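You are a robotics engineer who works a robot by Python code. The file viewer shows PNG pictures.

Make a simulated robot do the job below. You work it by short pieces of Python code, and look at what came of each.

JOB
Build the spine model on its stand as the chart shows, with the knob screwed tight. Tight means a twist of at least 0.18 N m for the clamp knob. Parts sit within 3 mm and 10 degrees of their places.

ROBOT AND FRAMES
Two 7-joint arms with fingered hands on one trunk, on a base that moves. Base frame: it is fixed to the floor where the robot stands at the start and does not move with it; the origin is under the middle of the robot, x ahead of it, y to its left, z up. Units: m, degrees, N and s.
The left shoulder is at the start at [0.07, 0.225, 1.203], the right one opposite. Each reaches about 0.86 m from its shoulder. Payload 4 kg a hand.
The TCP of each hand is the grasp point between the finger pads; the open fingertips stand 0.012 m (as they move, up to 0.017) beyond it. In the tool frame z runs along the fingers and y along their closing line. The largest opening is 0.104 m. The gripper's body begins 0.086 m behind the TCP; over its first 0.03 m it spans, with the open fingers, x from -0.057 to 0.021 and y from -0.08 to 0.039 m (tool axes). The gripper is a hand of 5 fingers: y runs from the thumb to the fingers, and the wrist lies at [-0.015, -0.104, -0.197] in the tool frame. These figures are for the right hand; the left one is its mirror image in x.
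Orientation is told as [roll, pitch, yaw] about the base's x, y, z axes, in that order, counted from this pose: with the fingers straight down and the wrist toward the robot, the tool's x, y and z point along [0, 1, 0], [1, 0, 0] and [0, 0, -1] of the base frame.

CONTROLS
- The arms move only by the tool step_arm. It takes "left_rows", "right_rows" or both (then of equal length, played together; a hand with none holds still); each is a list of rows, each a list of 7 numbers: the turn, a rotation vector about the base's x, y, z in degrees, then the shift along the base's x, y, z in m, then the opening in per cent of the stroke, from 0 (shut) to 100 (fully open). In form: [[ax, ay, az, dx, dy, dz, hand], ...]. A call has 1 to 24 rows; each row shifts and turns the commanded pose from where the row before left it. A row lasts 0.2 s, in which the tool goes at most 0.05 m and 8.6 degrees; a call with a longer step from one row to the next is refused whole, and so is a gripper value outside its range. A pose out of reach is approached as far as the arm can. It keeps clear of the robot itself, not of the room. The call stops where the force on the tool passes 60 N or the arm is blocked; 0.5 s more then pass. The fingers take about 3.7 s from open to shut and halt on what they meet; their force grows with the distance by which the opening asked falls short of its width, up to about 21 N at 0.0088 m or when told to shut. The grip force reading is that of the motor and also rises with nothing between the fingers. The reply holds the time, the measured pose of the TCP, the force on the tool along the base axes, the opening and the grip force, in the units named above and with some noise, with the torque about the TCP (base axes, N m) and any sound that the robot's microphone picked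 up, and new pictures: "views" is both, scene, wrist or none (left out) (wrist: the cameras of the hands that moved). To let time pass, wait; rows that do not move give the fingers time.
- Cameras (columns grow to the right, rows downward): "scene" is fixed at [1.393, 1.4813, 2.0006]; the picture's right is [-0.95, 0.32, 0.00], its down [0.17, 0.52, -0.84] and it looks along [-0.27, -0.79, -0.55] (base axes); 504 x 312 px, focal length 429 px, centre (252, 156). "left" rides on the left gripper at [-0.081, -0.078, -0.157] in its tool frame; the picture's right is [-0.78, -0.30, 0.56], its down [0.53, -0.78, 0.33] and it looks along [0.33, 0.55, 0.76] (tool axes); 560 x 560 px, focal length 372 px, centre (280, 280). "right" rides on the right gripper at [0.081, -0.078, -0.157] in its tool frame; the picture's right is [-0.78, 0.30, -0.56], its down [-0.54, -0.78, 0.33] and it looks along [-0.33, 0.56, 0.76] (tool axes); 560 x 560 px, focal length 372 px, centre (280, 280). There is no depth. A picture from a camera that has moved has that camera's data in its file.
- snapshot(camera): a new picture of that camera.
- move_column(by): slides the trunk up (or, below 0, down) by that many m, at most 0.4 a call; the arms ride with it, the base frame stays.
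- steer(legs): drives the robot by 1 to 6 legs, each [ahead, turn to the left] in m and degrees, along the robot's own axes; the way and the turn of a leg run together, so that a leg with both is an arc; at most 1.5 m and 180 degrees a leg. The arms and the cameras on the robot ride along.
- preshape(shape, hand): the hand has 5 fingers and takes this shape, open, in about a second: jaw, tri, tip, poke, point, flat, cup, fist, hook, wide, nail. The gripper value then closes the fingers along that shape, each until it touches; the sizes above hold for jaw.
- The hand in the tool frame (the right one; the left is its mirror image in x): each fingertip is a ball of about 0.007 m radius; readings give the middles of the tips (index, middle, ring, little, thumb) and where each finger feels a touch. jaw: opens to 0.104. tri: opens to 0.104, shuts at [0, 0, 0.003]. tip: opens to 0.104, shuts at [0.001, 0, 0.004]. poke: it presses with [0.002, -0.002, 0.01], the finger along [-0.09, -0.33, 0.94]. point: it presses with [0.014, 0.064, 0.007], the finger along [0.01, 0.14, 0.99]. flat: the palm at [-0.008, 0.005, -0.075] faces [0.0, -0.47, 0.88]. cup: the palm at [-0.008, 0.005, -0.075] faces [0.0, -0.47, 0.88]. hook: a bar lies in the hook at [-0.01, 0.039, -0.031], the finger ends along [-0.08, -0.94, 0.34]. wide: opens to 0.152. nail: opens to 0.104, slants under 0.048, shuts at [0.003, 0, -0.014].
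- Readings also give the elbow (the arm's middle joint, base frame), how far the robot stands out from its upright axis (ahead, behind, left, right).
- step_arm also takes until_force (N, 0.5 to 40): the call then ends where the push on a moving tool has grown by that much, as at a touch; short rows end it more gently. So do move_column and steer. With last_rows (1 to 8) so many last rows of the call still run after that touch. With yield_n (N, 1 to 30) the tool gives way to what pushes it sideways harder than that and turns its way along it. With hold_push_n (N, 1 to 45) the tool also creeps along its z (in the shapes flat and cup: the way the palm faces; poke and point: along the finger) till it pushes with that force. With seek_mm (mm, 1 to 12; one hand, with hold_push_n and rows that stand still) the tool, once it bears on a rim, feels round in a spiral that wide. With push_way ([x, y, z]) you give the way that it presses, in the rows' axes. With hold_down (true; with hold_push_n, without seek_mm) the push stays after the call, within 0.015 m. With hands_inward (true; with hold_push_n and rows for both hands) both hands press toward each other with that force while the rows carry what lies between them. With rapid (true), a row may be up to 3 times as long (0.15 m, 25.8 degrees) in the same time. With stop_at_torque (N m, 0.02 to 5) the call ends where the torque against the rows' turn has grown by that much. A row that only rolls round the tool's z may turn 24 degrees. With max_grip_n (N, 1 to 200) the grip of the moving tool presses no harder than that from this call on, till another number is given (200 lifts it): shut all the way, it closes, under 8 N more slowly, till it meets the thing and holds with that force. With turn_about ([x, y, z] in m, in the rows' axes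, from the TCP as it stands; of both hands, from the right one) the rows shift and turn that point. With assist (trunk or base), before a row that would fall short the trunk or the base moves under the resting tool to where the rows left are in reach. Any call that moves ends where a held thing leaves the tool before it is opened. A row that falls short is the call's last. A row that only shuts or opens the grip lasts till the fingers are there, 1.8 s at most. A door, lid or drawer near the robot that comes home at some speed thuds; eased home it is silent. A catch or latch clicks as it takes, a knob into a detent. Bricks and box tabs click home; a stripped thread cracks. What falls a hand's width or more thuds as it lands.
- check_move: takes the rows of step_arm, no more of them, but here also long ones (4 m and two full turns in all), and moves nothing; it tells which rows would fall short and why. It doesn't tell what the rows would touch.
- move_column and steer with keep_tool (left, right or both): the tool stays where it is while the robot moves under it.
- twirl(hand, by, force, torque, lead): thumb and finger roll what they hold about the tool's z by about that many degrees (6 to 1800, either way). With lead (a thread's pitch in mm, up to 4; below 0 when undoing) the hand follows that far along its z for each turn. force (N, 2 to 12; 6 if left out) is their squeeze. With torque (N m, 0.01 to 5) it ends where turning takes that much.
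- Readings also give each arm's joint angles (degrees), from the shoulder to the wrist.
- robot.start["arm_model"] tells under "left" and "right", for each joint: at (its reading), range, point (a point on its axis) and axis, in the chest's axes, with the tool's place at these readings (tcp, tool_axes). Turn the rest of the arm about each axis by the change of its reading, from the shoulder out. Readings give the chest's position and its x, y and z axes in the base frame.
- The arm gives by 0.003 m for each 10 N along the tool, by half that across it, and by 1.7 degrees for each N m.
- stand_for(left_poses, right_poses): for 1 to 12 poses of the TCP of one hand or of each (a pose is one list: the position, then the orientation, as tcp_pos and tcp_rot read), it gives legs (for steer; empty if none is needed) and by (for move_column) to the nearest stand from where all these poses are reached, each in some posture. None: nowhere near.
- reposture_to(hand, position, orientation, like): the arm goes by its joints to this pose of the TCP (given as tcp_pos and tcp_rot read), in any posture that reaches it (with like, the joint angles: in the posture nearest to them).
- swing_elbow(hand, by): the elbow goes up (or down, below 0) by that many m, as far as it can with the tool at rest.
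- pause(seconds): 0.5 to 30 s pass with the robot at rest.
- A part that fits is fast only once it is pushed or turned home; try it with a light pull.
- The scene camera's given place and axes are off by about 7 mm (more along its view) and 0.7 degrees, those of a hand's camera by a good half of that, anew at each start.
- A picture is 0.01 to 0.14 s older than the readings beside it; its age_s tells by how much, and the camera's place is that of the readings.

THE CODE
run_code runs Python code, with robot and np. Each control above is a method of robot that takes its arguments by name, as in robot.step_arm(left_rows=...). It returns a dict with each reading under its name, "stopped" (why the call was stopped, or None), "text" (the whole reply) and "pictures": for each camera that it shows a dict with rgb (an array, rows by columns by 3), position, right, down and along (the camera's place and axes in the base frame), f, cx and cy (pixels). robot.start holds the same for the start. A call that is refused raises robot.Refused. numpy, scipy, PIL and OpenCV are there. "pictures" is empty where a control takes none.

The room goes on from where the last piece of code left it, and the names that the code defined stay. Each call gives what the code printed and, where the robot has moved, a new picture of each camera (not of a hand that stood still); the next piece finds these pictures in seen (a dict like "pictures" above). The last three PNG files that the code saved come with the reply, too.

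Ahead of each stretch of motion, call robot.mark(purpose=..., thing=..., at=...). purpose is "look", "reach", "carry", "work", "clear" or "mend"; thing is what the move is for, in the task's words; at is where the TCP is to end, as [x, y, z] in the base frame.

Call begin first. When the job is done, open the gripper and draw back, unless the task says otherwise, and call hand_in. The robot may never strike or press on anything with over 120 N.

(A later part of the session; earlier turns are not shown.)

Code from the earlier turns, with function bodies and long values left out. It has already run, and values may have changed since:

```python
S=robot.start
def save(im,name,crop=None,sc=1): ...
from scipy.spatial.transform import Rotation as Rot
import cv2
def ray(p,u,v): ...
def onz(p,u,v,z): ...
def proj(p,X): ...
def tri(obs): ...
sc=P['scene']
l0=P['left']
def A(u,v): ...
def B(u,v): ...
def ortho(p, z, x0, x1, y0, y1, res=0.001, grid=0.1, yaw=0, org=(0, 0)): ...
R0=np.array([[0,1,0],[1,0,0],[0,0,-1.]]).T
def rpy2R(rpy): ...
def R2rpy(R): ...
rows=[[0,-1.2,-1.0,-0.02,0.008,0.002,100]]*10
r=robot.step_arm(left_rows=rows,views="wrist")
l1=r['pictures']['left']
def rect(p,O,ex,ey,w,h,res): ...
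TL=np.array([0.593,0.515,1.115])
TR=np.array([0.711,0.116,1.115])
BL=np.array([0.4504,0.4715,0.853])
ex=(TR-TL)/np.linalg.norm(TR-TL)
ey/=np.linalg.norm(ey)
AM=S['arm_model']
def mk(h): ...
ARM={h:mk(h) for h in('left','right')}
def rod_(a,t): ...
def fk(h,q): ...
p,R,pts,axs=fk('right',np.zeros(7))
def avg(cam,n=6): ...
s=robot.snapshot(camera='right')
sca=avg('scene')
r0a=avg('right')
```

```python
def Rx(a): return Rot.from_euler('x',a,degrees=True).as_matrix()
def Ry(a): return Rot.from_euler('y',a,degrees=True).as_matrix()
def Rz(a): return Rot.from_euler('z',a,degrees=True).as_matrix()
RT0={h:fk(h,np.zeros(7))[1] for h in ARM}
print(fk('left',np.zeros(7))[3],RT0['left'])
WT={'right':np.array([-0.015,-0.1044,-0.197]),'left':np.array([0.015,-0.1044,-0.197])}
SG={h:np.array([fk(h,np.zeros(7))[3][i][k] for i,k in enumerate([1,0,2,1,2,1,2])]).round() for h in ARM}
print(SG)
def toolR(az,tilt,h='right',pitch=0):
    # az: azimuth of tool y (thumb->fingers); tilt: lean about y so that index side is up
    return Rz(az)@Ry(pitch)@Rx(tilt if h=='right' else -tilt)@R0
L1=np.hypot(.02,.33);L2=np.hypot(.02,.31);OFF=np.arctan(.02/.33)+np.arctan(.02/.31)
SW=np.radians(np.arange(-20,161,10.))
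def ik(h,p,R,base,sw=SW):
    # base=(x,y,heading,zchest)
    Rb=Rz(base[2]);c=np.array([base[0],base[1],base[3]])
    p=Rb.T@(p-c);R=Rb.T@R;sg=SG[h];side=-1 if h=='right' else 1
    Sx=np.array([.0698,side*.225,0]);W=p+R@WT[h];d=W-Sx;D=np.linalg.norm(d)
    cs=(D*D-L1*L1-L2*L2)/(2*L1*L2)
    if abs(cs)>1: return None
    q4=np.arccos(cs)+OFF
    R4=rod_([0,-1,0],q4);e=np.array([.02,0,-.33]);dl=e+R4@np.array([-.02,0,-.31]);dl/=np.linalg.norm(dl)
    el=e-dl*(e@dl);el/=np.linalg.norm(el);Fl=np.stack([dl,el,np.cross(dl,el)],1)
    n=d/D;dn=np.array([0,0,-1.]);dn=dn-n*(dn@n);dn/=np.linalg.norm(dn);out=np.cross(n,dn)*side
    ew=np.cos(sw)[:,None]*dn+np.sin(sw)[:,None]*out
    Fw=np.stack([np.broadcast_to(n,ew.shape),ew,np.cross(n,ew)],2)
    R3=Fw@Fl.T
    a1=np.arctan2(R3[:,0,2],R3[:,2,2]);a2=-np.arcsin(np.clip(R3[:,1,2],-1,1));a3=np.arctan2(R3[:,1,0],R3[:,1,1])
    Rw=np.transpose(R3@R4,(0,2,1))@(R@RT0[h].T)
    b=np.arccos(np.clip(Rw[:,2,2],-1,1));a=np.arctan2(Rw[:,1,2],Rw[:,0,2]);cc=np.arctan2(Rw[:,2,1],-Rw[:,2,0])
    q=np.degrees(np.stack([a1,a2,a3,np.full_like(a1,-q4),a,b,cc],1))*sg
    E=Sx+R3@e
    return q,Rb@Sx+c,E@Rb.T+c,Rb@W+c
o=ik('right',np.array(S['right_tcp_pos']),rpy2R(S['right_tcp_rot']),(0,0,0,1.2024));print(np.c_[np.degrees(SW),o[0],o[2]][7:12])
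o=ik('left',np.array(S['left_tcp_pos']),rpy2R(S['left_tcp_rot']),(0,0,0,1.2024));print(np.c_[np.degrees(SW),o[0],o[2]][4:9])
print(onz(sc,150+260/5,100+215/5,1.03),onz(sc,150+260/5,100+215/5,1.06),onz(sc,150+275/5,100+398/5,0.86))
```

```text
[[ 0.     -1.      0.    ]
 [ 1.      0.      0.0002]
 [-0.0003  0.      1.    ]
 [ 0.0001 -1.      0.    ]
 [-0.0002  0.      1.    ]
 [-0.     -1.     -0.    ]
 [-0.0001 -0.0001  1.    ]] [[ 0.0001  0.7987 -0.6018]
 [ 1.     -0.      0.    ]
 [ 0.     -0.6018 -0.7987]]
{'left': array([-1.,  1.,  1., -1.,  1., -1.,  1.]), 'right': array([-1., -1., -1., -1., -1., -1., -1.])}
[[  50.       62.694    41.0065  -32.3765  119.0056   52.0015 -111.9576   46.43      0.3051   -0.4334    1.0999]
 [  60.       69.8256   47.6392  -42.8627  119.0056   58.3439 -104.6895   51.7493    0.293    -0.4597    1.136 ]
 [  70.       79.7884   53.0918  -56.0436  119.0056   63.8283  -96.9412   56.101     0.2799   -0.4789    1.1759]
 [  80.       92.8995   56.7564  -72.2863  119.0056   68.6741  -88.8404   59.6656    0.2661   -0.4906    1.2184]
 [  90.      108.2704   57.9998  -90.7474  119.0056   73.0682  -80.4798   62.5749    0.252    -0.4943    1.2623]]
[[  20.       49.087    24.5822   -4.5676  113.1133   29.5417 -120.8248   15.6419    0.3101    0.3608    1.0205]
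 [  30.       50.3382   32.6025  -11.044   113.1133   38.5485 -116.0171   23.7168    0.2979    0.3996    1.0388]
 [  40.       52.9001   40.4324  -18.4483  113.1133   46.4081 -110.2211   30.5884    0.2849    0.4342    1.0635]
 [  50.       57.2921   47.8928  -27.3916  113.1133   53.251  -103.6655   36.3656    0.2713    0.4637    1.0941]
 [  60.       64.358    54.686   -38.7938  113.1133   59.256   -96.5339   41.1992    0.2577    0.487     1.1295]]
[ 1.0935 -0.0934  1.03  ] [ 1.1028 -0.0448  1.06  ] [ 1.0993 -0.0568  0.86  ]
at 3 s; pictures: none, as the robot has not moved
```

```python
TY=16.8
def T2B(U,w,z): return Rz(TY)@np.array([U,w,z])
PARTS={'d1':(0.856,-0.343,.862,68),'d2':(1.056,-0.343,.862,-2),'d3':(.886,.002,.862,63),'d4':(.956,-.003,.862,-35),'dr':(1.05,.004,.862,193),
'blue':(.965,-.378,.875,185),'green':(1.037,-.087,.875,60),'yellow':(1.005,-.213,.875,18),'purple':(.908,-.24,.875,88),'red':(.873,-.10,.875,-92),'knob':(.872,-.168,.88,0),'nerve':(1.036,-.368,1.04,0)}
ROD=np.array([.703,-.108])
obs=[[ROD[0],ROD[1],z] for z in np.arange(.93,1.121,.02)]+[T2B(1.04,-.372,z) for z in np.arange(.9,1.061,.02)]
obs+=[T2B(.714,w,1.12) for w in np.arange(-.10,.33,.03)]+[T2B(.714-.148*t,-.10,1.12-.265*t) for t in np.arange(0,1,.1)]
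OBS=np.array(obs)
def segd(Aa,Bb,O):
    d=Bb-Aa;t=np.clip(np.einsum('nk,nmk->nm',d,O[None]-Aa[:,None])/np.sum(d*d,1)[:,None],0,1)
    return np.linalg.norm(Aa[:,None]+t[...,None]*d[:,None]-O[None],axis=2).min(1)
RNG=np.array(AM['right']['range'])
def quality(h,p,R,base,full=False):
    o=ik(h,p,R,base)
    if o is None: return None if full else -99
    q,Sx,E,W=o
    jm=np.minimum(q-RNG[:,0],RNG[:,1]-q);jm[:,3]=np.minimum(jm[:,3],q[:,3]-18)
    jm=jm.min(1)
    cl=np.minimum(segd(np.broadcast_to(Sx,E.shape),E,OBS),segd(E,np.broadcast_to(W,E.shape),OBS))-0.05
    s=np.minimum(jm,(cl-0.01)*400)
    if full: return np.c_[np.degrees(SW),q,jm,cl,E[:,2]]
    return s[4:14].max()
def options(n):
    # (place azimuth in table frame, tilt)
    if n[0]=='d': return [(a+3,25) for a in (0,90,180,270)]
    if n=='red': return [(a+3,t) for a in (0,180) for t in (0,25)]
    return [(a+3+s,25) for a in (0,180) for s in ((-20,0,20) if n=='blue' else (0,))]
def evalbase(h,base):
    cache={};res={}
    for n,(U,w,z,dl) in PARTS.items():
        p=T2B(U+.005,w-.005,z);best=(-99,None)
        if n in('knob','nerve'):
            a=max((quality(h,p,toolR(az+TY,0,h),base),az) for az in range(-90,91,30))
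            b=max((min(quality(h,np.r_[ROD,zz],toolR(az+TY,0,h),base) for zz in ((1.12,) if n=='knob' else (1.12,1.29))),az) for az in range(-120,121,30))
            res[n]=(min(a[0],b[0]),(a[1],b[1]));continue
        for az,t in options(n):
            if (az,t) not in cache: cache[az,t]=min(quality(h,np.r_[ROD,zz],toolR(az+TY,t,h),base) for zz in (.94,1.15))
            s=cache[az,t]
            if s<=best[0]: continue
            for k in ((0,180) if n in('d1','d2','d3','d4') else (0,)):
                s2=min(s,quality(h,p,toolR(az-dl+k+TY,t,h),base))
                if s2>best[0]: best=(s2,((az-dl+k+180)%360-180,az,t))
        res[n]=best
    return res
import time
t0=time.time();RES={}
for wb in np.arange(-.6,.11,.1):
  for hd in (-20,0,20,40,60,80):
    for zc in (1.25,1.32,1.39,1.44):
        b=T2B(.551-.30,wb,0);RES[round(wb,2),hd,zc]=evalbase('right',(b[0],b[1],hd+TY,zc))
print(time.time()-t0)
rank=sorted(RES,key=lambda k:-sum(min(max(v[0],-15),8) for v in RES[k].values()))
for k in rank[:14]: print(k,{n:int(v[0]) for n,v in RES[k].items()})
for n in PARTS:
    ks=sorted(RES,key=lambda k:-RES[k][n][0])[:4];print(n,[(k,int(RES[k][n][0]),RES[k][n][1]) for k in ks])
```

```text
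4.845846891403198
(np.float64(-0.0), 20, 1.32) {'d1': 7, 'd2': 6, 'd3': 7, 'd4': 5, 'dr': -4, 'blue': 0, 'green': 5, 'yellow': 5, 'purple': 5, 'red': -6, 'knob': 15, 'nerve': 12}
(np.float64(-0.0), 20, 1.25) {'d1': 3, 'd2': 3, 'd3': 3, 'd4': 7, 'dr': -10, 'blue': -6, 'green': 7, 'yellow': 7, 'purple': 7, 'red': 7, 'knob': 14, 'nerve': 4}
(np.float64(-0.1), 20, 1.25) {'d1': 16, 'd2': 12, 'd3': 16, 'd4': 2, 'dr': 2, 'blue': 7, 'green': -5, 'yellow': -5, 'purple': -5, 'red': 7, 'knob': 17, 'nerve': 11}
(np.float64(-0.1), 60, 1.32) {'d1': -1, 'd2': 0, 'd3': 5, 'd4': 5, 'dr': -5, 'blue': 7, 'green': 5, 'yellow': 5, 'purple': 5, 'red': 5, 'knob': 8, 'nerve': -1}
(np.float64(-0.1), 60, 1.25) {'d1': -1, 'd2': 6, 'd3': 6, 'd4': 6, 'dr': -6, 'blue': 0, 'green': 6, 'yellow': 6, 'purple': 6, 'red': 6, 'knob': 3, 'nerve': -7}
(np.float64(0.1), 60, 1.32) {'d1': 4, 'd2': 4, 'd3': 7, 'd4': 7, 'dr': -17, 'blue': -99, 'green': 7, 'yellow': 7, 'purple': 7, 'red': 11, 'knob': 16, 'nerve': -1}
(np.float64(-0.1), 40, 1.39) {'d1': 8, 'd2': 8, 'd3': 8, 'd4': 4, 'dr': -1, 'blue': 0, 'green': -4, 'yellow': -4, 'purple': -4, 'red': -1, 'knob': 9, 'nerve': 9}
(np.float64(-0.0), 40, 1.39) {'d1': 1, 'd2': 1, 'd3': 1, 'd4': 13, 'dr': -10, 'blue': -10, 'green': 13, 'yellow': 13, 'purple': 10, 'red': -1, 'knob': 14, 'nerve': 8}
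(np.float64(-0.1), 60, 1.44) {'d1': 3, 'd2': 3, 'd3': 3, 'd4': 6, 'dr': -9, 'blue': -9, 'green': 6, 'yellow': 6, 'purple': 6, 'red': -3, 'knob': 11, 'nerve': 5}
(np.float64(-0.2), 40, 1.32) {'d1': 13, 'd2': 13, 'd3': 13, 'd4': 10, 'dr': 10, 'blue': 10, 'green': -21, 'yellow': -21, 'purple': -8, 'red': 6, 'knob': 5, 'nerve': 5}
(np.float64(-0.0), 60, 1.39) {'d1': -1, 'd2': -7, 'd3': 4, 'd4': 12, 'dr': -7, 'blue': -17, 'green': 12, 'yellow': 12, 'purple': 11, 'red': 12, 'knob': 11, 'nerve': 5}
(np.float64(-0.4), 60, 1.25) {'d1': 7, 'd2': 14, 'd3': 7, 'd4': 14, 'dr': 13, 'blue': 18, 'green': -24, 'yellow': -24, 'purple': -8, 'red': 12, 'knob': 8, 'nerve': 1}
(np.float64(-0.3), 40, 1.25) {'d1': 13, 'd2': 14, 'd3': 13, 'd4': 14, 'dr': 2, 'blue': 16, 'green': -21, 'yellow': -21, 'purple': -8, 'red': 9, 'knob': 11, 'nerve': 6}
(np.float64(-0.0), 40, 1.44) {'d1': 3, 'd2': -99, 'd3': 3, 'd4': 3, 'dr': -7, 'blue': -3, 'green': 16, 'yellow': 16, 'purple': 11, 'red': 0, 'knob': 16, 'nerve': 8}
d1 [((np.float64(-0.3), 0, 1.25), 32, (25, 93, 25)), ((np.float64(-0.3), 0, 1.32), 32, (25, 93, 25)), ((np.float64(-0.2), 0, 1.32), 32, (25, 93, 25)), ((np.float64(-0.6), 40, 1.25), 32, (25, 93, 25))]
d2 [((np.float64(-0.2), 20, 1.25), 20, (-85, 93, 25)), ((np.float64(-0.5), 60, 1.32), 19, (5, 183, 25)), ((np.float64(-0.5), 60, 1.39), 19, (5, 183, 25)), ((np.float64(-0.4), 60, 1.39), 19, (5, 183, 25))]
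d3 [((np.float64(-0.1), 20, 1.39), 24, (30, 93, 25)), ((np.float64(-0.1), 20, 1.32), 21, (30, 93, 25)), ((np.float64(-0.2), 20, 1.25), 21, (30, 93, 25)), ((np.float64(-0.2), 20, 1.32), 20, (30, 93, 25))]
d4 [((np.float64(-0.4), 60, 1.32), 19, (38, 183, 25)), ((np.float64(-0.3), 40, 1.25), 14, (38, 183, 25)), ((np.float64(0.1), 20, 1.32), 14, (38, 3, 25)), ((np.float64(-0.4), 60, 1.25), 14, (38, 183, 25))]
dr [((np.float64(-0.4), 60, 1.25), 13, (-10, 183, 25)), ((np.float64(-0.2), 40, 1.32), 10, (-10, 183, 25)), ((np.float64(-0.5), 80, 1.25), 4, (-10, 183, 25)), ((np.float64(-0.2), 40, 1.25), 4, (-10, 183, 25))]
blue [((np.float64(-0.5), 60, 1.39), 30, (-22, 163, 25)), ((np.float64(-0.6), 80, 1.39), 30, (-22, 163, 25)), ((np.float64(-0.5), 60, 1.44), 30, (-22, 163, 25)), ((np.float64(-0.6), 80, 1.44), 30, (-22, 163, 25))]
green [((np.float64(-0.0), 40, 1.44), 16, (-57, 3, 25)), ((np.float64(-0.0), 40, 1.39), 13, (-57, 3, 25)), ((np.float64(0.1), 40, 1.39), 13, (-57, 3, 25)), ((np.float64(-0.0), 60, 1.44), 12, (-57, 3, 25))]
yellow [((np.float64(-0.0), 40, 1.44), 16, (-15, 3, 25)), ((np.float64(0.1), 40, 1.39), 14, (-15, 3, 25)), ((np.float64(-0.0), 40, 1.39), 13, (-15, 3, 25)), ((np.float64(-0.0), 60, 1.44), 12, (-15, 3, 25))]
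purple [((np.float64(0.1), 40, 1.39), 13, (-85, 3, 25)), ((np.float64(0.1), 20, 1.25), 13, (-85, 3, 25)), ((np.float64(0.1), 20, 1.39), 13, (-85, 3, 25)), ((np.float64(0.1), 0, 1.25), 12, (-85, 3, 25))]
red [((np.float64(0.1), 40, 1.44), 17, (95, 3, 0)), ((np.float64(0.1), 60, 1.39), 17, (95, 3, 0)), ((np.float64(0.1), 40, 1.39), 15, (95, 3, 0)), ((np.float64(0.1), 60, 1.44), 15, (95, 3, 0))]
knob [((np.float64(-0.4), 20, 1.25), 28, (60, 120)), ((np.float64(-0.4), 20, 1.32), 27, (60, 120)), ((np.float64(-0.5), 60, 1.44), 26, (60, -120)), ((np.float64(-0.4), 40, 1.44), 26, (60, -120))]
nerve [((np.float64(-0.6), 40, 1.25), 37, (30, 120)), ((np.float64(-0.6), 40, 1.32), 34, (30, 120)), ((np.float64(-0.4), 20, 1.39), 28, (0, 120)), ((np.float64(-0.4), 20, 1.25), 28, (0, 120))]
at 3 s; pictures: none, as the robot has not moved
```

```python
robot.mark(purpose="reach",thing="first disc",at=[0.922,-0.09,0.87])
r=robot.preshape(shape='tip',hand='right');print(r['text'])
```

```text
time_s: 3.5
left_tcp_pos: [0.3426, 0.3633, 1.1204]
left_tcp_rot: [0.7, -11.9, -10.2]
left_force: [1.0, -0.4, 0.1]
left_torque: [0.02, -0.01, 0.0]
left_grip_width: 0.1037
left_gripper_force: 0.0
left_shape: jaw
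left_fingertips: [[-0.0053, 0.0583, 0.0033], [0.0111, 0.0591, 0.0041], [0.0271, 0.0596, -0.0001], [0.0429, 0.0569, -0.0193], [-0.0008, -0.0588, 0.0019]]
left_joint angles: [-1.5, 55.6, 53.0, 143.8, 81.8, -102.8, 18.9]
left_elbow: [0.0776, 0.5037, 1.0301]
right_tcp_pos: [0.5171, -0.2183, 1.1139]
right_tcp_rot: [0.0, 0.0, -0.1]
right_force: [-0.2, -0.9, 0.7]
right_torque: [-0.03, 0.04, 0.02]
right_grip_width: 0.0976
right_gripper_force: 0.0
right_shape: tip
right_fingertips: [[0.0002, 0.0576, 0.0025], [-0.0087, -0.0035, -0.0461], [-0.025, -0.0072, -0.051], [-0.036, -0.0083, -0.0567], [0.0, -0.059, 0.0015]]
right_joint angles: [81.5, 53.8, -58.4, 118.9, 64.5, -95.5, 56.6]
right_elbow: [0.28, -0.4807, 1.1828]
trunk travel left (down, up): [-0.698, 0.242]
robot x, y, heading: [0.0037, 0.0027, 0.1]
stands out: [0.585, 0.27, 0.582, 0.557]
chest position: [0.0005, 0.0007, 1.2024]
chest axes: [[1.0, 0.0, -0.0001], [0.0, 1.0, -0.0001], [0.0001, 0.0001, 1.0]]
at 4 s; pictures: scene, right
```

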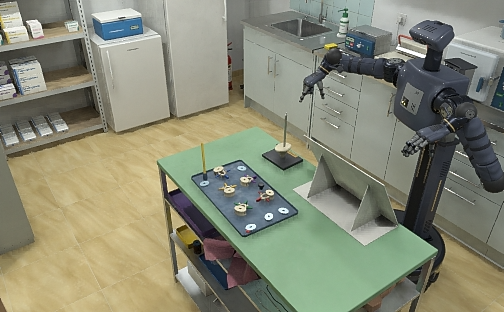

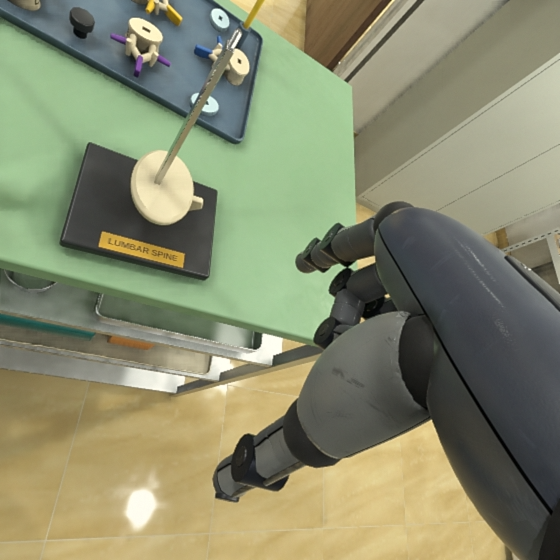

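```python
rt=seen['right'];Rr=rpy2R(r['right_tcp_rot']);pr=np.array(r['right_tcp_pos'])
def intool(p,pr,Rr,u,v,x):
    o,d=ray(p,u,v);o=Rr.T@(o-pr);d=Rr.T@d;return o+d*(x-o[0])/d[0]
for n,u,v,x in [('pip',343,280,-.004),('dip',325,332,-.007),('idx',303,263,0),('thumb',228,485,0),('thenar',365,385,.004)]: print(n,intool(rt,pr,Rr,u,v,x))
print(proj(rt,pr+np.array(r['right_fingertips'])@Rr.T))
ZC=(1.2,1.26,1.32,1.38,1.44)
def options(n):
    if n[0]=='d': return [(a+3,23) for a in (0,45,90,135,180,225,270,315)]
    if n=='red': return [(a+3+s,t) for a in (0,180) for t in (0,23) for s in (-20,0,20)]
    return [(a+3+s,23) for a in (0,180) for s in (-20,0,20)]
def evalbase2(h,b):
    cache={};res={}
    Q=lambda p,R:np.array([quality(h,p,R,(*b,z)) for z in ZC])
    for n,(U,w,z,dl) in PARTS.items():
        p=T2B(U+.005,w-.005,z);best=(-99,None)
        if n in('knob','nerve'): continue
        for az,t in options(n):
            if (az,t) not in cache: cache[az,t]=np.minimum(Q(np.r_[ROD,.94],toolR(az+TY,t,h)),Q(np.r_[ROD,1.15],toolR(az+TY,t,h)))
            s=cache[az,t].max()
            if s<=best[0]: continue
            for k in ((0,180) if n in('d1','d2','d3','d4') else (0,)):
                qq=Q(p,toolR(az-dl+k+TY,t,h));s2=min(s,qq.max())
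                if s2>best[0]: best=(s2,((az-dl+k+180)%360-180,ZC[qq.argmax()],az,ZC[cache[az,t].argmax()],t))
        res[n]=best
    return res
RES2={}
for wb in np.arange(-.5,.16,.05):
  for hd in (10,20,30,40,50,60,75):
        b=T2B(.551-.30,wb,0);RES2[float(round(wb,2)),hd]=evalbase2('right',(b[0],b[1],hd+TY))
rank=sorted(RES2,key=lambda k:-sum(min(max(v[0],-15),15) for v in RES2[k].values()))
for k in rank[:10]: print(k,{n:int(v[0]) for n,v in RES2[k].items()})
for k in rank[:4]: print(k,{n:v[1] for n,v in RES2[k].items()})
```

```text
pip [-0.004   0.0318 -0.0371]
dip [-0.007   0.0059 -0.0293]
idx [0.     0.0589 0.002 ]
thumb [ 0.     -0.0649  0.    ]
thenar [ 0.004  -0.0314 -0.0741]
[[301.6777 264.7745]
 [348.7478 344.0417]
 [382.8865 367.8898]
 [411.0485 380.2357]
 [231.5631 469.8286]]
(-0.0, 20) {'d1': 23, 'd2': 15, 'd3': 19, 'd4': 15, 'dr': 10, 'blue': 10, 'green': 18, 'yellow': 18, 'purple': 12, 'red': 11}
(-0.05, 20) {'d1': 25, 'd2': 20, 'd3': 24, 'd4': 16, 'dr': 16, 'blue': 16, 'green': 11, 'yellow': 11, 'purple': 11, 'red': 9}
(0.05, 10) {'d1': 25, 'd2': 9, 'd3': 14, 'd4': 15, 'dr': 10, 'blue': 13, 'green': 17, 'yellow': 8, 'purple': 15, 'red': 11}
(-0.05, 30) {'d1': 17, 'd2': 14, 'd3': 14, 'd4': 11, 'dr': 11, 'blue': 12, 'green': 11, 'yellow': 11, 'purple': 11, 'red': 11}
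(0.05, 20) {'d1': 18, 'd2': 11, 'd3': 13, 'd4': 17, 'dr': 2, 'blue': 5, 'green': 20, 'yellow': 16, 'purple': 16, 'red': 16}
(-0.0, 10) {'d1': 28, 'd2': 9, 'd3': 17, 'd4': 12, 'dr': 12, 'blue': 16, 'green': 15, 'yellow': 11, 'purple': 12, 'red': 5}
(-0.05, 10) {'d1': 30, 'd2': 20, 'd3': 19, 'd4': 11, 'dr': 10, 'blue': 17, 'green': 12, 'yellow': 13, 'purple': 12, 'red': 0}
(-0.0, 50) {'d1': 9, 'd2': 9, 'd3': 14, 'd4': 14, 'dr': 0, 'blue': 6, 'green': 17, 'yellow': 17, 'purple': 15, 'red': 17}
(0.1, 10) {'d1': 21, 'd2': -1, 'd3': 15, 'd4': 13, 'dr': 6, 'blue': 9, 'green': 12, 'yellow': 16, 'purple': 16, 'red': 18}
(-0.1, 20) {'d1': 29, 'd2': 23, 'd3': 24, 'd4': 17, 'dr': 14, 'blue': 21, 'green': 5, 'yellow': 5, 'purple': 5, 'red': 8}
(-0.0, 20) {'d1': (-20, 1.26, 48, 1.44, 23), 'd2': (-40, 1.26, 138, 1.44, 23), 'd3': (30, 1.38, 93, 1.44, 23), 'd4': (-7, 1.26, 138, 1.44, 23), 'dr': (-10, 1.26, 183, 1.44, 23), 'blue': (-2, 1.2, 183, 1.44, 23), 'green': (-37, 1.32, 23, 1.44, 23), 'yellow': (5, 1.32, 23, 1.44, 23), 'purple': (-65, 1.44, 23, 1.44, 23), 'red': (115, 1.2, 23, 1.44, 23)}
(-0.05, 20) {'d1': (25, 1.2, 93, 1.44, 23), 'd2': (-40, 1.26, 138, 1.44, 23), 'd3': (30, 1.38, 93, 1.44, 23), 'd4': (-7, 1.32, 138, 1.44, 23), 'dr': (-10, 1.26, 183, 1.44, 23), 'blue': (-22, 1.2, 163, 1.44, 23), 'green': (-37, 1.32, 23, 1.44, 23), 'yellow': (5, 1.26, 23, 1.44, 23), 'purple': (-65, 1.32, 23, 1.44, 23), 'red': (-105, 1.26, 163, 1.44, 0)}
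(0.05, 10) {'d1': (25, 1.2, 93, 1.44, 23), 'd2': (-85, 1.2, 93, 1.44, 23), 'd3': (30, 1.32, 93, 1.44, 23), 'd4': (38, 1.26, 3, 1.44, 23), 'dr': (-10, 1.2, 183, 1.44, 23), 'blue': (-22, 1.2, 163, 1.44, 23), 'green': (-37, 1.26, 23, 1.44, 23), 'yellow': (-35, 1.38, -17, 1.44, 23), 'purple': (-65, 1.38, 23, 1.44, 23), 'red': (115, 1.26, 23, 1.44, 0)}
(-0.05, 30) {'d1': (-20, 1.38, 48, 1.44, 23), 'd2': (-85, 1.32, 93, 1.44, 23), 'd3': (30, 1.38, 93, 1.44, 23), 'd4': (-7, 1.32, 138, 1.44, 23), 'dr': (-55, 1.2, 138, 1.44, 23), 'blue': (-22, 1.32, 163, 1.44, 23), 'green': (-37, 1.32, 23, 1.44, 23), 'yellow': (5, 1.32, 23, 1.44, 23), 'purple': (-65, 1.26, 23, 1.44, 23), 'red': (115, 1.26, 23, 1.44, 23)}
at 4 s; pictures: none, as the robot has not moved
```

```python
ST=r
def cur(h='right',s=None):
    s=s or ST
    return np.array(s[h+'_tcp_pos']),rpy2R(s[h+'_tcp_rot'])
def row(p0,Ra,p1,Rb,g):
    return [*map(float,Rot.from_matrix(Rb@Ra.T).as_rotvec(degrees=True)),*map(float,p1-p0),float(g)]
def hyp(base,wps,now=(0,0,0,1.2024)):
    Q=Rz(now[2]-base[2]);p0,Ra=cur();rows=[]
    for p,R in wps:
        p1=Q@(p-np.array([base[0],base[1],base[3]]))+np.array([now[0],now[1],now[3]]);Rb=Q@R
        rows.append(row(p0,Ra,p1,Rb,50));p0,Ra=p1,Rb
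    try: return robot.check_move(right_rows=rows)['text'].split('right fingertips')[0].strip()
    except robot.Refused as e: return 'REF '+str(e)
def cyc(n,pa,qa,t=23):
    U,w,z,dl=PARTS[n];p=T2B(U+.005,w-.005,z);top=np.r_[ROD,1.15];up=np.r_[p[:2],1.0];mid=(up+top)/2;mid[2]=1.15
    Ra,Rb=toolR(pa+TY,t),toolR(qa+TY,t)
    return [(np.r_[mid[:2],1.2],Ra),(up,Ra),(p,Ra),(up,Ra),(mid,toolR((pa+qa)/2+TY,t)),(top,Rb),(np.r_[ROD,1.05],Rb),(np.r_[ROD,.95],Rb)]
def TB(wb,hd,z,U=.251): b=T2B(U,wb,0);return (b[0],b[1],hd+TY,z)
for st in [(-.03,10,1.44),(-.03,25,1.44),(-.03,40,1.44)]:
    for az in (163,183):
        print(st,az);print(quality('right',np.r_[ROD,1.15],toolR(az+TY,23),TB(*st),True)[6:18:2].round(2))
for st in [(-.03,30,1.39),(0,40,1.40),(-.05,50,1.42)]:
    for a in [('d1',25,93),('blue',-22,163),('dr',-73,120),('green',-57,3),('purple',-85,3),('d2',-85,-87),('red',95,3,0)]:
        print(st,a,hyp(TB(*st),cyc(*a))[:300].replace('\n',' | '))
```

```text
3, 10, 1.44) 163
[[  40.     25.64   35.05  -16.44  104.15   78.68 -151.85  -95.25  -36.85    0.09    1.2 ]
 [  60.     34.6    48.83  -35.42  104.15   92.22 -135.7   -93.08  -20.7     0.14    1.26]
 [  80.     54.45   58.79  -64.5   104.15  102.4  -119.64  -95.68   -4.64    0.18    1.34]
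 [ 100.     84.74   60.4  -103.73  104.15  112.23 -104.17 -100.86   10.83    0.2     1.42]
 [ 120.    108.73   52.55 -136.81  104.15  123.08  -89.8  -108.41   10.19    0.21    1.49]
 [ 140.    120.53   39.6  -158.32  104.15  136.03  -77.28 -118.76  -11.32    0.21    1.56]]
(-0.03, 10, 1.44) 183
[[  40.     25.11   33.27  -21.02  109.97   65.6  -158.31 -116.09  -43.31    0.09    1.19]
 [  60.     35.64   46.98  -40.08  109.97   84.18 -142.04 -107.3   -27.04    0.13    1.26]
 [  80.     56.5    56.35  -68.77  109.97   95.15 -125.22 -107.16  -10.22    0.17    1.34]
 [ 100.     85.63   57.17 -105.51  109.97  104.55 -108.66 -110.38    6.34    0.18    1.42]
 [ 120.    108.38   48.9  -136.03  109.97  114.35  -92.79 -116.06   10.97    0.18    1.5 ]
 [ 140.    120.29   35.66 -156.34  109.97  125.89  -78.22 -124.5    -9.34    0.18    1.56]]
(-0.03, 25, 1.44) 163
[[  40.      1.81   39.54   13.04  114.68   80.46 -154.92  -95.06  -39.92    0.08    1.19]
 [  60.     -1.79   55.68    4.12  114.68   92.23 -137.68  -93.09  -22.68    0.13    1.25]
 [  80.     -0.26   71.98   -8.88  114.68  100.75 -120.51  -95.59   -5.51    0.18    1.33]
 [ 100.     61.4    85.36  -81.5   114.68  109.04 -103.8  -100.37   11.2     0.2     1.42]
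 [ 120.    138.46   73.27 -169.5   114.68  118.43  -87.96 -107.34  -22.5     0.21    1.5 ]
 [ 140.    140.88   56.98  176.67  114.68  130.13  -73.65 -117.17  -29.67    0.21    1.57]]
(-0.03, 25, 1.44) 183
[[  40.      2.02   38.13    7.27  120.83   65.89 -161.01 -117.11  -46.01    0.08    1.18]
 [  60.      1.08   54.98   -2.84  120.83   83.92 -143.72 -107.12  -28.72    0.13    1.25]
 [  80.      8.62   71.52  -20.45  120.83   93.41 -125.88 -106.54  -10.88    0.17    1.33]
 [ 100.     74.78   82.05  -96.24  120.83  101.31 -108.19 -109.09    6.81    0.18    1.42]
 [ 120.    130.97   70.01 -162.07  120.83  109.57  -90.98 -113.89  -15.07    0.18    1.5 ]
 [ 140.    137.02   53.38 -178.26  120.83  119.59  -74.73 -121.35  -31.26    0.18    1.57]]
(-0.03, 40, 1.44) 163
[[  40.    -19.99   33.24   44.16  120.77   73.88 -159.21 -106.06  -44.21    0.08    1.18]
 [  60.    -35.     45.54   42.96  120.77   87.96 -141.58 -100.38  -26.58    0.13    1.25]
 [  80.    -54.24   57.57   47.36  120.77   96.41 -123.75 -101.3    -8.75    0.17    1.33]
 [ 100.    -84.57   67.43   63.68  120.77  104.01 -106.19 -104.78  -18.57    0.2     1.42]
 [ 120.   -132.     70.43   97.46  120.77  112.34  -89.23 -110.37  -66.      0.21    1.5 ]
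 [ 140.   -173.25   63.94  124.98  120.77  122.69  -73.39 -118.68 -107.25    0.21    1.57]]
(-0.03, 40, 1.44) 183
[[  40.    -20.07   31.68   38.34  127.74   52.14 -163.72 -135.19  -48.72    0.08    1.18]
 [  60.    -33.67   45.53   37.03  127.74   77.29 -146.86 -116.38  -31.86    0.12    1.25]
 [  80.    -51.72   59.15   41.59  127.74   87.79 -128.6  -112.84  -13.6     0.17    1.33]
 [ 100.    -83.96   70.44   61.15  127.74   95.35 -110.19 -113.42  -17.96    0.18    1.42]
 [ 120.   -140.77   72.72  105.6   127.74  102.63  -92.   -116.34  -74.77    0.18    1.51]
 [ 140.    178.07   63.47  134.25  127.74  111.12  -74.37 -121.7    -8.07    0.18    1.57]]
(-0.03, 30, 1.39) ('d1', 25, 93) right hand would fall short: row 3 (row 3: joint 1, 3 at its end (1 is at the shoulder); short by 0.041 m and 0.0 degrees; another posture of the arm reaches the last pose; with assist the robot looks for a place from which the rows are in reach)
(-0.03, 30, 1.39) ('blue', -22, 163) every row is in reach
(-0.03, 30, 1.39) ('dr', -73, 120) right hand would fall short: row 3, 4 (row 3: the arm is stretched; short by 0.068 m and 0.0 degrees; another posture of the arm reaches the last pose; with assist the robot looks for a place from which the rows are in reach)
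(-0.03, 30, 1.39) ('green', -57, 3) every row is in reach
(-0.03, 30, 1.39) ('purple', -85, 3) right hand would fall short: row 1, 6 (row 1: joint 3, 4, 6 at its end (1 is at the shoulder); short by 0.041 m and 14.0 degrees; another posture of the arm reaches the last pose; with assist the robot looks for a place from which the rows are in reach)
(-0.03, 30, 1.39) ('d2', -85, -87) right hand would fall short: row 3, 6, 7, 8 (row 3: joint 4 at its end (1 is at the shoulder); short by 0.008 m and 0.0 degrees; another posture of the arm reaches the last pose; with assist the robot looks for a place from which the rows are in reach)
(-0.03, 30, 1.39) ('red', 95, 3, 0) right hand would fall short: row 6, 7, 8 (row 6: joint 4 at its end (1 is at the shoulder); short by 0.084 m and 25.0 degrees; another posture of the arm reaches the last pose; with assist the robot looks for a place from which the rows are in reach)
(0, 40, 1.4) ('d1', 25, 93) every row is in reach
(0, 40, 1.4) ('blue', -22, 163) every row is in reach
(0, 40, 1.4) ('dr', -73, 120) every row is in reach
(0, 40, 1.4) ('green', -57, 3) right hand would fall short: row 6, 7, 8 (row 6: joint 2 at its end (1 is at the shoulder); short by 0.09 m and 12.0 degrees; another posture of the arm reaches the last pose; with assist the robot looks for a place from which the rows are in reach)
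(0, 40, 1.4) ('purple', -85, 3) right hand would fall short: row 1, 2, 6, 7, 8 (row 1: joint 4 at its end (1 is at the shoulder); short by 0.291 m and 81.0 degrees; another posture of the arm reaches the last pose; with assist the robot looks for a place from which the rows are in reach)
(0, 40, 1.4) ('d2', -85, -87) right hand would fall short: row 6, 7, 8 (row 6: joint 4 at its end (1 is at the shoulder); short by 0.113 m and 0.0 degrees; another posture of the arm reaches the last pose; with assist the robot looks for a place from which the rows are in reach)
(0, 40, 1.4) ('red', 95, 3, 0) right hand would fall short: row 6 (row 6: joint 2, 4 at its end (1 is at the shoulder); short by 0.034 m and 11.0 degrees; another posture of the arm reaches the last pose; with assist the robot looks for a place from which the rows are in reach)
(-0.05, 50, 1.42) ('d1', 25, 93) right hand would fall short: row 1, 2 (row 1: joint 4 at its end (1 is at the shoulder); short by 0.325 m and 20.0 degrees; another posture of the arm reaches the last pose; with assist the robot looks for a place from which the rows are in reach)
(-0.05, 50, 1.42) ('blue', -22, 163) right hand would fall short: row 1, 2 (row 1: joint 4 at its end (1 is at the shoulder); short by 0.379 m and 50.0 degrees; another posture of the arm reaches the last pose; with assist the robot looks for a place from which the rows are in reach)
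(-0.05, 50, 1.42) ('dr', -73, 120) every row is in reach
(-0.05, 50, 1.42) ('green', -57, 3) right hand would fall short: row 1, 2, 6, 7, 8 (row 1: joint 4 at its end (1 is at the shoulder); short by 0.25 m and 62.0 degrees; another posture of the arm reaches the last pose; with assist the robot looks for a place from which the rows are in reach)
(-0.05, 50, 1.42) ('purple', -85, 3) right hand would fall short: row 1, 2, 3 (row 1: joint 4 at its end (1 is at the shoulder); short by 0.355 m and 96.0 degrees; another posture of the arm reaches the last pose; with assist the robot looks for a place from which the rows are in reach)
(-0.05, 50, 1.42) ('d2', -85, -87) right hand would fall short: row 1, 2, 6, 7, 8 (row 1: joint 4 at its end (1 is at the shoulder); short by 0.383 m and 93.0 degrees; another posture of the arm reaches the last pose; with assist the robot looks for a place from which the rows are in reach)
(-0.05, 50, 1.42) ('red', 95, 3, 0) right hand would fall short: row 6, 7 (row 6: joint 2, 4 at its end (1 is at the shoulder); short by 0.073 m and 21.0 degrees; another posture of the arm reaches the last pose; with assist the robot looks for a place from which the rows are in reach)
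at 10 s; pictures: scene
```

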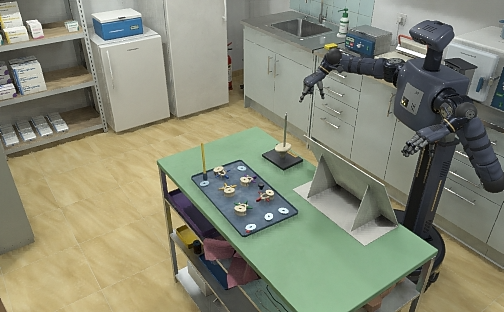

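```python
def rob(p,R,base,h='right'):
    f=quality(h,p,R,base,True)
    if f is None: return -99,None
    q4=f[0,4];s=np.minimum(np.minimum(f[:,8],(f[:,9]-0.01)*400),min(q4-10,138-q4))
    w=np.minimum(np.minimum(s[:-2],s[1:-1]),s[2:]);w[:5]=-99;i=w.argmax()
    return w[i],(int(f[i+1,0]),int(q4))
PK={'d1':[25,-65],'d2':[-85,5,95,-45],'d3':[30,-60],'d4':[-52,38],'dr':[-100,-73,-10],'blue':[-22,-2],'green':[-57,-37],'yellow':[-15],'purple':[-85,-65],'red':[95,75],'knob':[0,40],'nerve':[0,-30]}
for zc in (1.36,1.42):
  for wb in (-.12,-.04,.04):
    print('--- z',zc,'wb',wb,' headings -30..70')
    for az in (3,93,-87,163,183):
        print('place',az,[int(min(rob(np.r_[ROD,zz],toolR(az+TY,23),TB(wb,hd,zc))[0] for zz in (.94,1.15))) for hd in range(-30,71,10)])
    for n,azs in PK.items():
        U,w,z,dl=PARTS[n];p=T2B(U+.005,w-.005,z)
        for az in azs:
            v=[int(rob(p,toolR(az+TY,0 if n in('red','knob','nerve') else 23),TB(wb,hd,zc))[0]) for hd in range(-30,71,10)]
            if max(v)>-20: print(n,az,v)
```

```text
99, 11, 33, 46, 55, 47, 26, 12, 5]
nerve -30 [-99, -99, -99, 5, 31, 46, 45, 45, 24, 16, 7]
--- z 1.36 wb -0.04  headings -30..70
place 3 [21, 12, 5, 0, -5, -6, -5, -2, 3, 2, 0]
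place 93 [17, 19, 21, 22, 15, 5, -1, -8, -11, -12, -15]
place -87 [0, -1, 0, -6, -13, -20, -26, -29, -29, -24, -18]
place 163 [4, 6, 7, 7, 6, 0, -10, -20, -24, -27, -29]
place 183 [5, 6, 7, 6, 1, -6, -17, -26, -29, -30, -29]
d1 25 [-99, -99, -99, 20, 33, 38, 34, 27, 18, 9, 3]
d1 -65 [-21, -12, -6, -1, 0, 0, 0, -2, -6, -12, -10]
d2 -85 [-99, -99, -99, -99, -99, -99, 11, 23, 23, 24, 21]
d2 -45 [-99, -99, -99, -99, -99, 10, 24, 24, 24, 19, 11]
d3 30 [-99, -99, -99, 10, 6, 15, 18, 19, 18, 15, 3]
d3 -60 [-99, -99, -99, -4, -13, -13, -8, -5, -2, -2, -3]
d4 -52 [-99, -99, -99, -99, -14, -2, 1, 3, 2, 1, 1]
d4 38 [-99, -99, -99, -99, -99, 4, 13, 18, 18, 18, 18]
dr -100 [-99, -99, -99, -99, -99, -99, -99, -99, -99, 7, 7]
dr -73 [-99, -99, -99, -99, -99, -99, -99, 7, 12, 11, 10]
dr -10 [-99, -99, -99, -99, -99, -99, 19, 25, 30, 27, 24]
blue -22 [-99, -99, -99, 14, 31, 37, 36, 28, 15, 6, 2]
blue -2 [-99, -99, -99, -99, 9, 23, 30, 25, 16, 10, -99]
green -57 [-99, -99, -99, -99, -99, 8, 18, 21, 20, 20, 16]
green -37 [-99, -99, -99, -99, -99, 21, 28, 27, 25, 26, 13]
yellow -15 [-99, -99, -99, -99, 16, 22, 27, 25, 22, 5, 1]
purple -85 [-99, -99, 11, 7, 1, 1, -1, -1, 0, 5, 5]
purple -65 [-99, 5, 1, 4, 3, 5, 3, 3, 2, 3, 9]
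red 95 [-99, -99, -99, -99, 12, 16, 18, 18, 21, 12, 4]
red 75 [-99, -99, -99, 7, 13, 18, 23, 23, 20, 5, 3]
knob 0 [-99, 5, 5, 8, 9, 9, 10, 15, 4, 4, 9]
knob 40 [-99, 0, 4, 11, 12, 13, 16, 18, 0, -3, -2]
nerve 0 [-99, -99, -99, -3, 26, 39, 47, 33, 16, 10, 9]
nerve -30 [-99, -99, -99, 0, 28, 42, 51, 39, 16, 7, 5]
--- z 1.36 wb 0.04  headings -30..70
place 3 [29, 20, 14, 9, 6, 5, 8, 5, 3, 3, 2]
place 93 [10, 16, 18, 13, 6, -3, -6, -10, -14, -18, -20]
place -87 [6, 3, 0, -7, -14, -19, -21, -20, -17, -11, -9]
place 163 [2, 5, 3, 0, -4, -20, -25, -27, -30, -29, -29]
place 183 [4, 5, 2, 1, -3, -20, -9, -32, -31, -30, -29]
d1 25 [-99, -99, -99, -99, 11, 18, 14, 10, 3, -99, -99]
d1 -65 [-15, -16, -11, -7, -6, -5, -4, -4, -11, -7, -3]
d2 -85 [-99, -99, -99, -99, -99, -99, -5, 13, 16, 13, -1]
d2 -45 [-99, -99, -99, -99, -99, -99, 7, 14, 13, 1, -99]
d3 30 [-99, -99, -99, 10, 6, 4, 5, 5, 10, 9, 6]
d3 -60 [-99, -99, -2, -5, -12, -11, -8, -7, -6, -4, -1]
d4 -52 [-99, -99, -99, -14, -7, 0, 0, 0, -1, -1, 0]
d4 38 [-99, -99, -99, -99, -99, 10, 16, 15, 17, 17, 10]
dr -100 [-99, -99, -99, -99, -99, -99, -99, -99, 9, 6, 5]
dr -73 [-99, -99, -99, -99, -99, -99, 3, 13, 11, 9, 9]
dr -10 [-99, -99, -99, -99, -99, 2, 15, 21, 22, 20, 14]
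blue -22 [-99, -99, -99, -99, 11, 14, 13, 11, 5, 1, -99]
blue -2 [-99, -99, -99, -99, -99, -99, -6, -99, -99, -99, -99]
green -57 [-99, -99, -99, -99, -99, 9, 17, 17, 16, 13, 6]
green -37 [-99, -99, -99, -99, 6, 18, 22, 23, 21, 20, 7]
yellow -15 [-99, -99, -99, -99, 11, 15, 21, 10, 23, 7, 13]
purple -85 [-99, -99, 10, 8, 5, 1, 2, 5, 5, 6, 5]
purple -65 [-99, 11, 4, 3, 5, 4, 2, 5, 9, 9, 11]
red 95 [-99, -99, -99, -99, 13, 13, 16, 18, 20, 9, 15]
red 75 [-99, -99, -99, 8, 11, 14, 15, 15, 10, 7, 12]
knob 0 [-2, 9, 7, 7, 9, 10, 10, 9, 9, 9, 9]
knob 40 [-99, 2, 3, 6, 9, 11, 11, 10, -2, 4, 11]
nerve 0 [-99, -99, -99, -99, 10, 27, 34, 27, 19, 20, 9]
nerve -30 [-99, -99, -99, -99, 19, 33, 41, 30, 13, 18, 14]
--- z 1.42 wb -0.12  headings -30..70
place 3 [19, 10, 2, -3, -9, -12, -13, -12, -8, -2, -5]
place 93 [17, 28, 29, 30, 27, 21, 13, 1, -4, -6, -7]
place -87 [0, 7, 6, 2, -4, -11, -18, -23, -27, -27, -25]
place 163 [-99, 6, 10, 12, 15, 9, 1, -8, -12, -17, -21]
place 183 [-5, 7, 8, 10, 9, 9, 3, -15, -18, -22, -23]
d1 25 [-99, -99, -99, 10, 27, 37, 42, 40, 28, 20, 14]
d1 -65 [-99, -15, -5, 0, 1, 1, 1, 0, 0, -2, -7]
d2 -85 [-99, -99, -99, -99, -99, -99, -99, -2, 14, 19, 17]
d2 -45 [-99, -99, -99, -99, -99, -99, 9, 21, 24, 24, 21]
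d3 30 [-99, -99, -99, -99, -99, 16, 26, 21, 21, 19, 16]
d3 -60 [-99, -99, -99, -99, -99, -13, -15, -9, -5, -2, -1]
d4 -52 [-99, -99, -99, -99, -99, -99, -6, 3, 2, 3, 2]
d4 38 [-99, -99, -99, -99, -99, -99, -99, 13, 24, 24, 24]
dr -73 [-99, -99, -99, -99, -99, -99, -99, -99, -99, -99, 14]
dr -10 [-99, -99, -99, -99, -99, -99, -99, -99, 18, 28, 27]
blue -22 [-99, -99, -99, -99, 22, 34, 41, 41, 29, 18, 13]
blue -2 [-99, -99, -99, -99, -4, 19, 28, 31, 30, 23, 13]
green -57 [-99, -99, -99, -99, -99, -99, -99, 18, 20, 20, 18]
green -37 [-99, -99, -99, -99, -99, -99, 9, 28, 28, 27, 28]
yellow -15 [-99, -99, -99, -99, -99, 21, 30, 32, 31, 27, 15]
purple -85 [-99, -99, -99, -99, 6, 2, 0, 0, 3, 3, 6]
purple -65 [-99, -99, -99, 6, 7, 6, 3, 2, 3, 3, 2]
red 95 [-99, -99, -99, -99, -99, 15, 22, 27, 30, 28, 20]
red 75 [-99, -99, -99, -99, 14, 22, 25, 27, 25, 23, 14]
knob 0 [-99, -99, 6, 8, 11, 15, 17, 21, 21, 21, 4]
knob 40 [-99, -99, 3, 11, 17, 20, 22, 27, 30, 13, 4]
nerve 0 [-99, -99, -99, -99, 25, 40, 49, 54, 33, 19, 16]
nerve -30 [-99, -99, -99, -99, 23, 39, 49, 55, 33, 23, 13]
--- z 1.42 wb -0.04  headings -30..70
place 3 [23, 15, 7, 1, -2, -3, -2, 0, 5, 3, 2]
place 93 [6, 22, 24, 25, 25, 13, 4, -1, -5, -8, -12]
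place -87 [-1, 2, 2, -3, -10, -16, -21, -24, -23, -20, -14]
place 163 [-99, 8, 10, 8, 9, 2, -15, -17, -21, -23, -23]
place 183 [6, 8, 8, 8, 5, -2, -12, -7, -23, -23, -23]
d1 25 [-99, -99, -99, -99, 11, 23, 27, 25, 17, 10, -99]
d1 -65 [-99, -17, -8, -4, -2, -2, -2, -4, -7, -4, -6]
d2 -85 [-99, -99, -99, -99, -99, -99, -99, -99, 4, 5, -99]
d2 -45 [-99, -99, -99, -99, -99, -99, -99, 8, 11, 5, -99]
d3 30 [-99, -99, -99, -99, 10, 14, 19, 24, 24, 25, 20]
d3 -60 [-99, -99, -99, -99, -9, -11, -10, -6, -3, -2, 0]
d4 -52 [-99, -99, -99, -99, -99, -7, 1, 1, 1, 0, 1]
d4 38 [-99, -99, -99, -99, -99, -99, -5, 19, 23, 24, 18]
dr -73 [-99, -99, -99, -99, -99, -99, -99, -99, 0, 14, 12]
dr -10 [-99, -99, -99, -99, -99, -99, -99, 13, 23, 22, 19]
blue -22 [-99, -99, -99, -99, 8, 23, 30, 31, 29, 17, 5]
blue -2 [-99, -99, -99, -99, -99, -99, 6, 9, 0, -99, -99]
green -57 [-99, -99, -99, -99, -99, -99, 13, 18, 18, 17, 14]
green -37 [-99, -99, -99, -99, -99, -99, 22, 26, 25, 22, 22]
yellow -15 [-99, -99, -99, -99, -99, 20, 22, 22, 21, 26, 14]
purple -85 [-99, -99, -99, 13, 6, 2, 2, 1, 0, 3, 7]
purple -65 [-99, -99, 8, 8, 5, 4, 2, 1, 3, 7, 9]
red 95 [-99, -99, -99, -99, -99, 19, 24, 24, 23, 23, 17]
red 75 [-99, -99, -99, -99, 16, 17, 19, 18, 18, 19, 10]
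knob 0 [-99, -3, 8, 10, 11, 14, 18, 18, 21, 7, 9]
knob 40 [-99, -99, 4, 11, 16, 19, 20, 25, 22, 4, 1]
nerve 0 [-99, -99, -99, -99, 17, 32, 41, 44, 28, 20, 21]
nerve -30 [-99, -99, -99, -99, 20, 35, 45, 50, 26, 19, 21]
--- z 1.42 wb 0.04  headings -30..70
place 3 [31, 23, 16, 11, 8, 8, 10, 9, 9, 8, 5]
place 93 [-99, 18, 22, 22, 16, 4, -4, -8, -11, -15, -15]
place -87 [6, 2, 0, -4, -10, -15, -17, -16, -13, -7, -6]
place 163 [-99, 5, 8, 3, 2, -11, -4, -23, -23, -23, -23]
place 183 [7, 6, 6, 3, 1, -10, -1, -23, -23, -23, -23]
d1 -65 [-99, -16, -13, -8, -5, -4, -4, -3, -3, -3, -1]
d3 30 [-99, -99, -99, -99, 8, 14, 14, 16, 20, 19, 9]
d3 -60 [-99, -99, -99, -7, -6, -7, -9, -6, -4, -2, 0]
d4 -52 [-99, -99, -99, -99, -12, -2, 0, -1, -1, -2, -1]
d4 38 [-99, -99, -99, -99, -99, -99, 0, 15, 14, 9, 7]
dr -100 [-99, -99, -99, -99, -99, -99, -99, -99, -99, -99, 6]
dr -73 [-99, -99, -99, -99, -99, -99, -99, -6, 14, 12, 11]
dr -10 [-99, -99, -99, -99, -99, -99, -99, 15, 14, 13, 29]
blue -22 [-99, -99, -99, -99, -99, -99, 4, 3, -99, -99, -99]
green -57 [-99, -99, -99, -99, -99, -8, 14, 14, 15, 13, 12]
green -37 [-99, -99, -99, -99, -99, 8, 18, 20, 18, 16, 15]
yellow -15 [-99, -99, -99, -99, -99, 11, 20, 28, 29, 25, 15]
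purple -85 [-99, -99, -99, 10, 10, 6, 6, 6, 9, 10, 7]
purple -65 [-99, -99, 12, 10, 6, 5, 5, 8, 9, 11, 12]
red 95 [-99, -99, -99, -99, -99, 19, 24, 24, 25, 24, 16]
red 75 [-99, -99, -99, -99, 17, 15, 15, 15, 16, 16, 15]
knob 0 [-99, 6, 11, 12, 13, 14, 15, 20, 14, 11, 10]
knob 40 [-99, -99, 6, 5, 7, 8, 11, 7, 7, 8, 12]
nerve 0 [-99, -99, -99, -99, -99, 17, 26, 29, 27, 19, -4]
nerve -30 [-99, -99, -99, -99, 6, 26, 35, 39, 30, 30, 19]
at 10 s; pictures: none, as the robot has not moved
```

```python
print(tri([(l1,457.9,11.4),(r0a,205.5,102.5)]),tri([(l1,501.1,52.6),(r0a,61.3,241.3)]))
def B2T(p): return Rz(-TY)@p
for z in (.84,.85,.86):
    print(z,[B2T(onz(r0a,u,v,z)) for u,v in [(0,258),(150,297),(328,343),(352,84)]],[B2T(onz(l1,u,v,z)) for u,v in [(254,546),(400,372)]])
save(r0a['rgb'],'a.png',(0,120,360,420),3.5)
save(sca['rgb'],'b.png',(380,180,470,312),9)
```

```text
(array([ 0.9034, -0.099 ,  0.8822]), [0.005322313181042523, 0.005322313181042551]) (array([ 0.6517, -0.04  ,  0.8865]), [0.04992511654928332, 0.04992511654928331])
0.84 [array([ 0.5457, -0.1994,  0.84  ]), array([ 0.5463, -0.3497,  0.84  ]), array([ 0.5478, -0.627 ,  0.84  ]), array([ 1.2072, -0.7007,  0.84  ])] [array([0.5461, 0.4914, 0.84  ]), array([0.5314, 0.2168, 0.84  ])]
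0.85 [array([ 0.5419, -0.2007,  0.85  ]), array([ 0.5425, -0.3476,  0.85  ]), array([ 0.544 , -0.6185,  0.85  ]), array([ 1.1881, -0.6905,  0.85  ])] [array([0.5402, 0.4849, 0.85  ]), array([0.5258, 0.2169, 0.85  ])]
0.86 [array([ 0.5381, -0.2021,  0.86  ]), array([ 0.5387, -0.3455,  0.86  ]), array([ 0.5401, -0.61  ,  0.86  ]), array([ 1.169 , -0.6802,  0.86  ])] [array([0.5342, 0.4784, 0.86  ]), array([0.5202, 0.217 , 0.86  ])]
at 10 s; pictures: a.png, b.png
```

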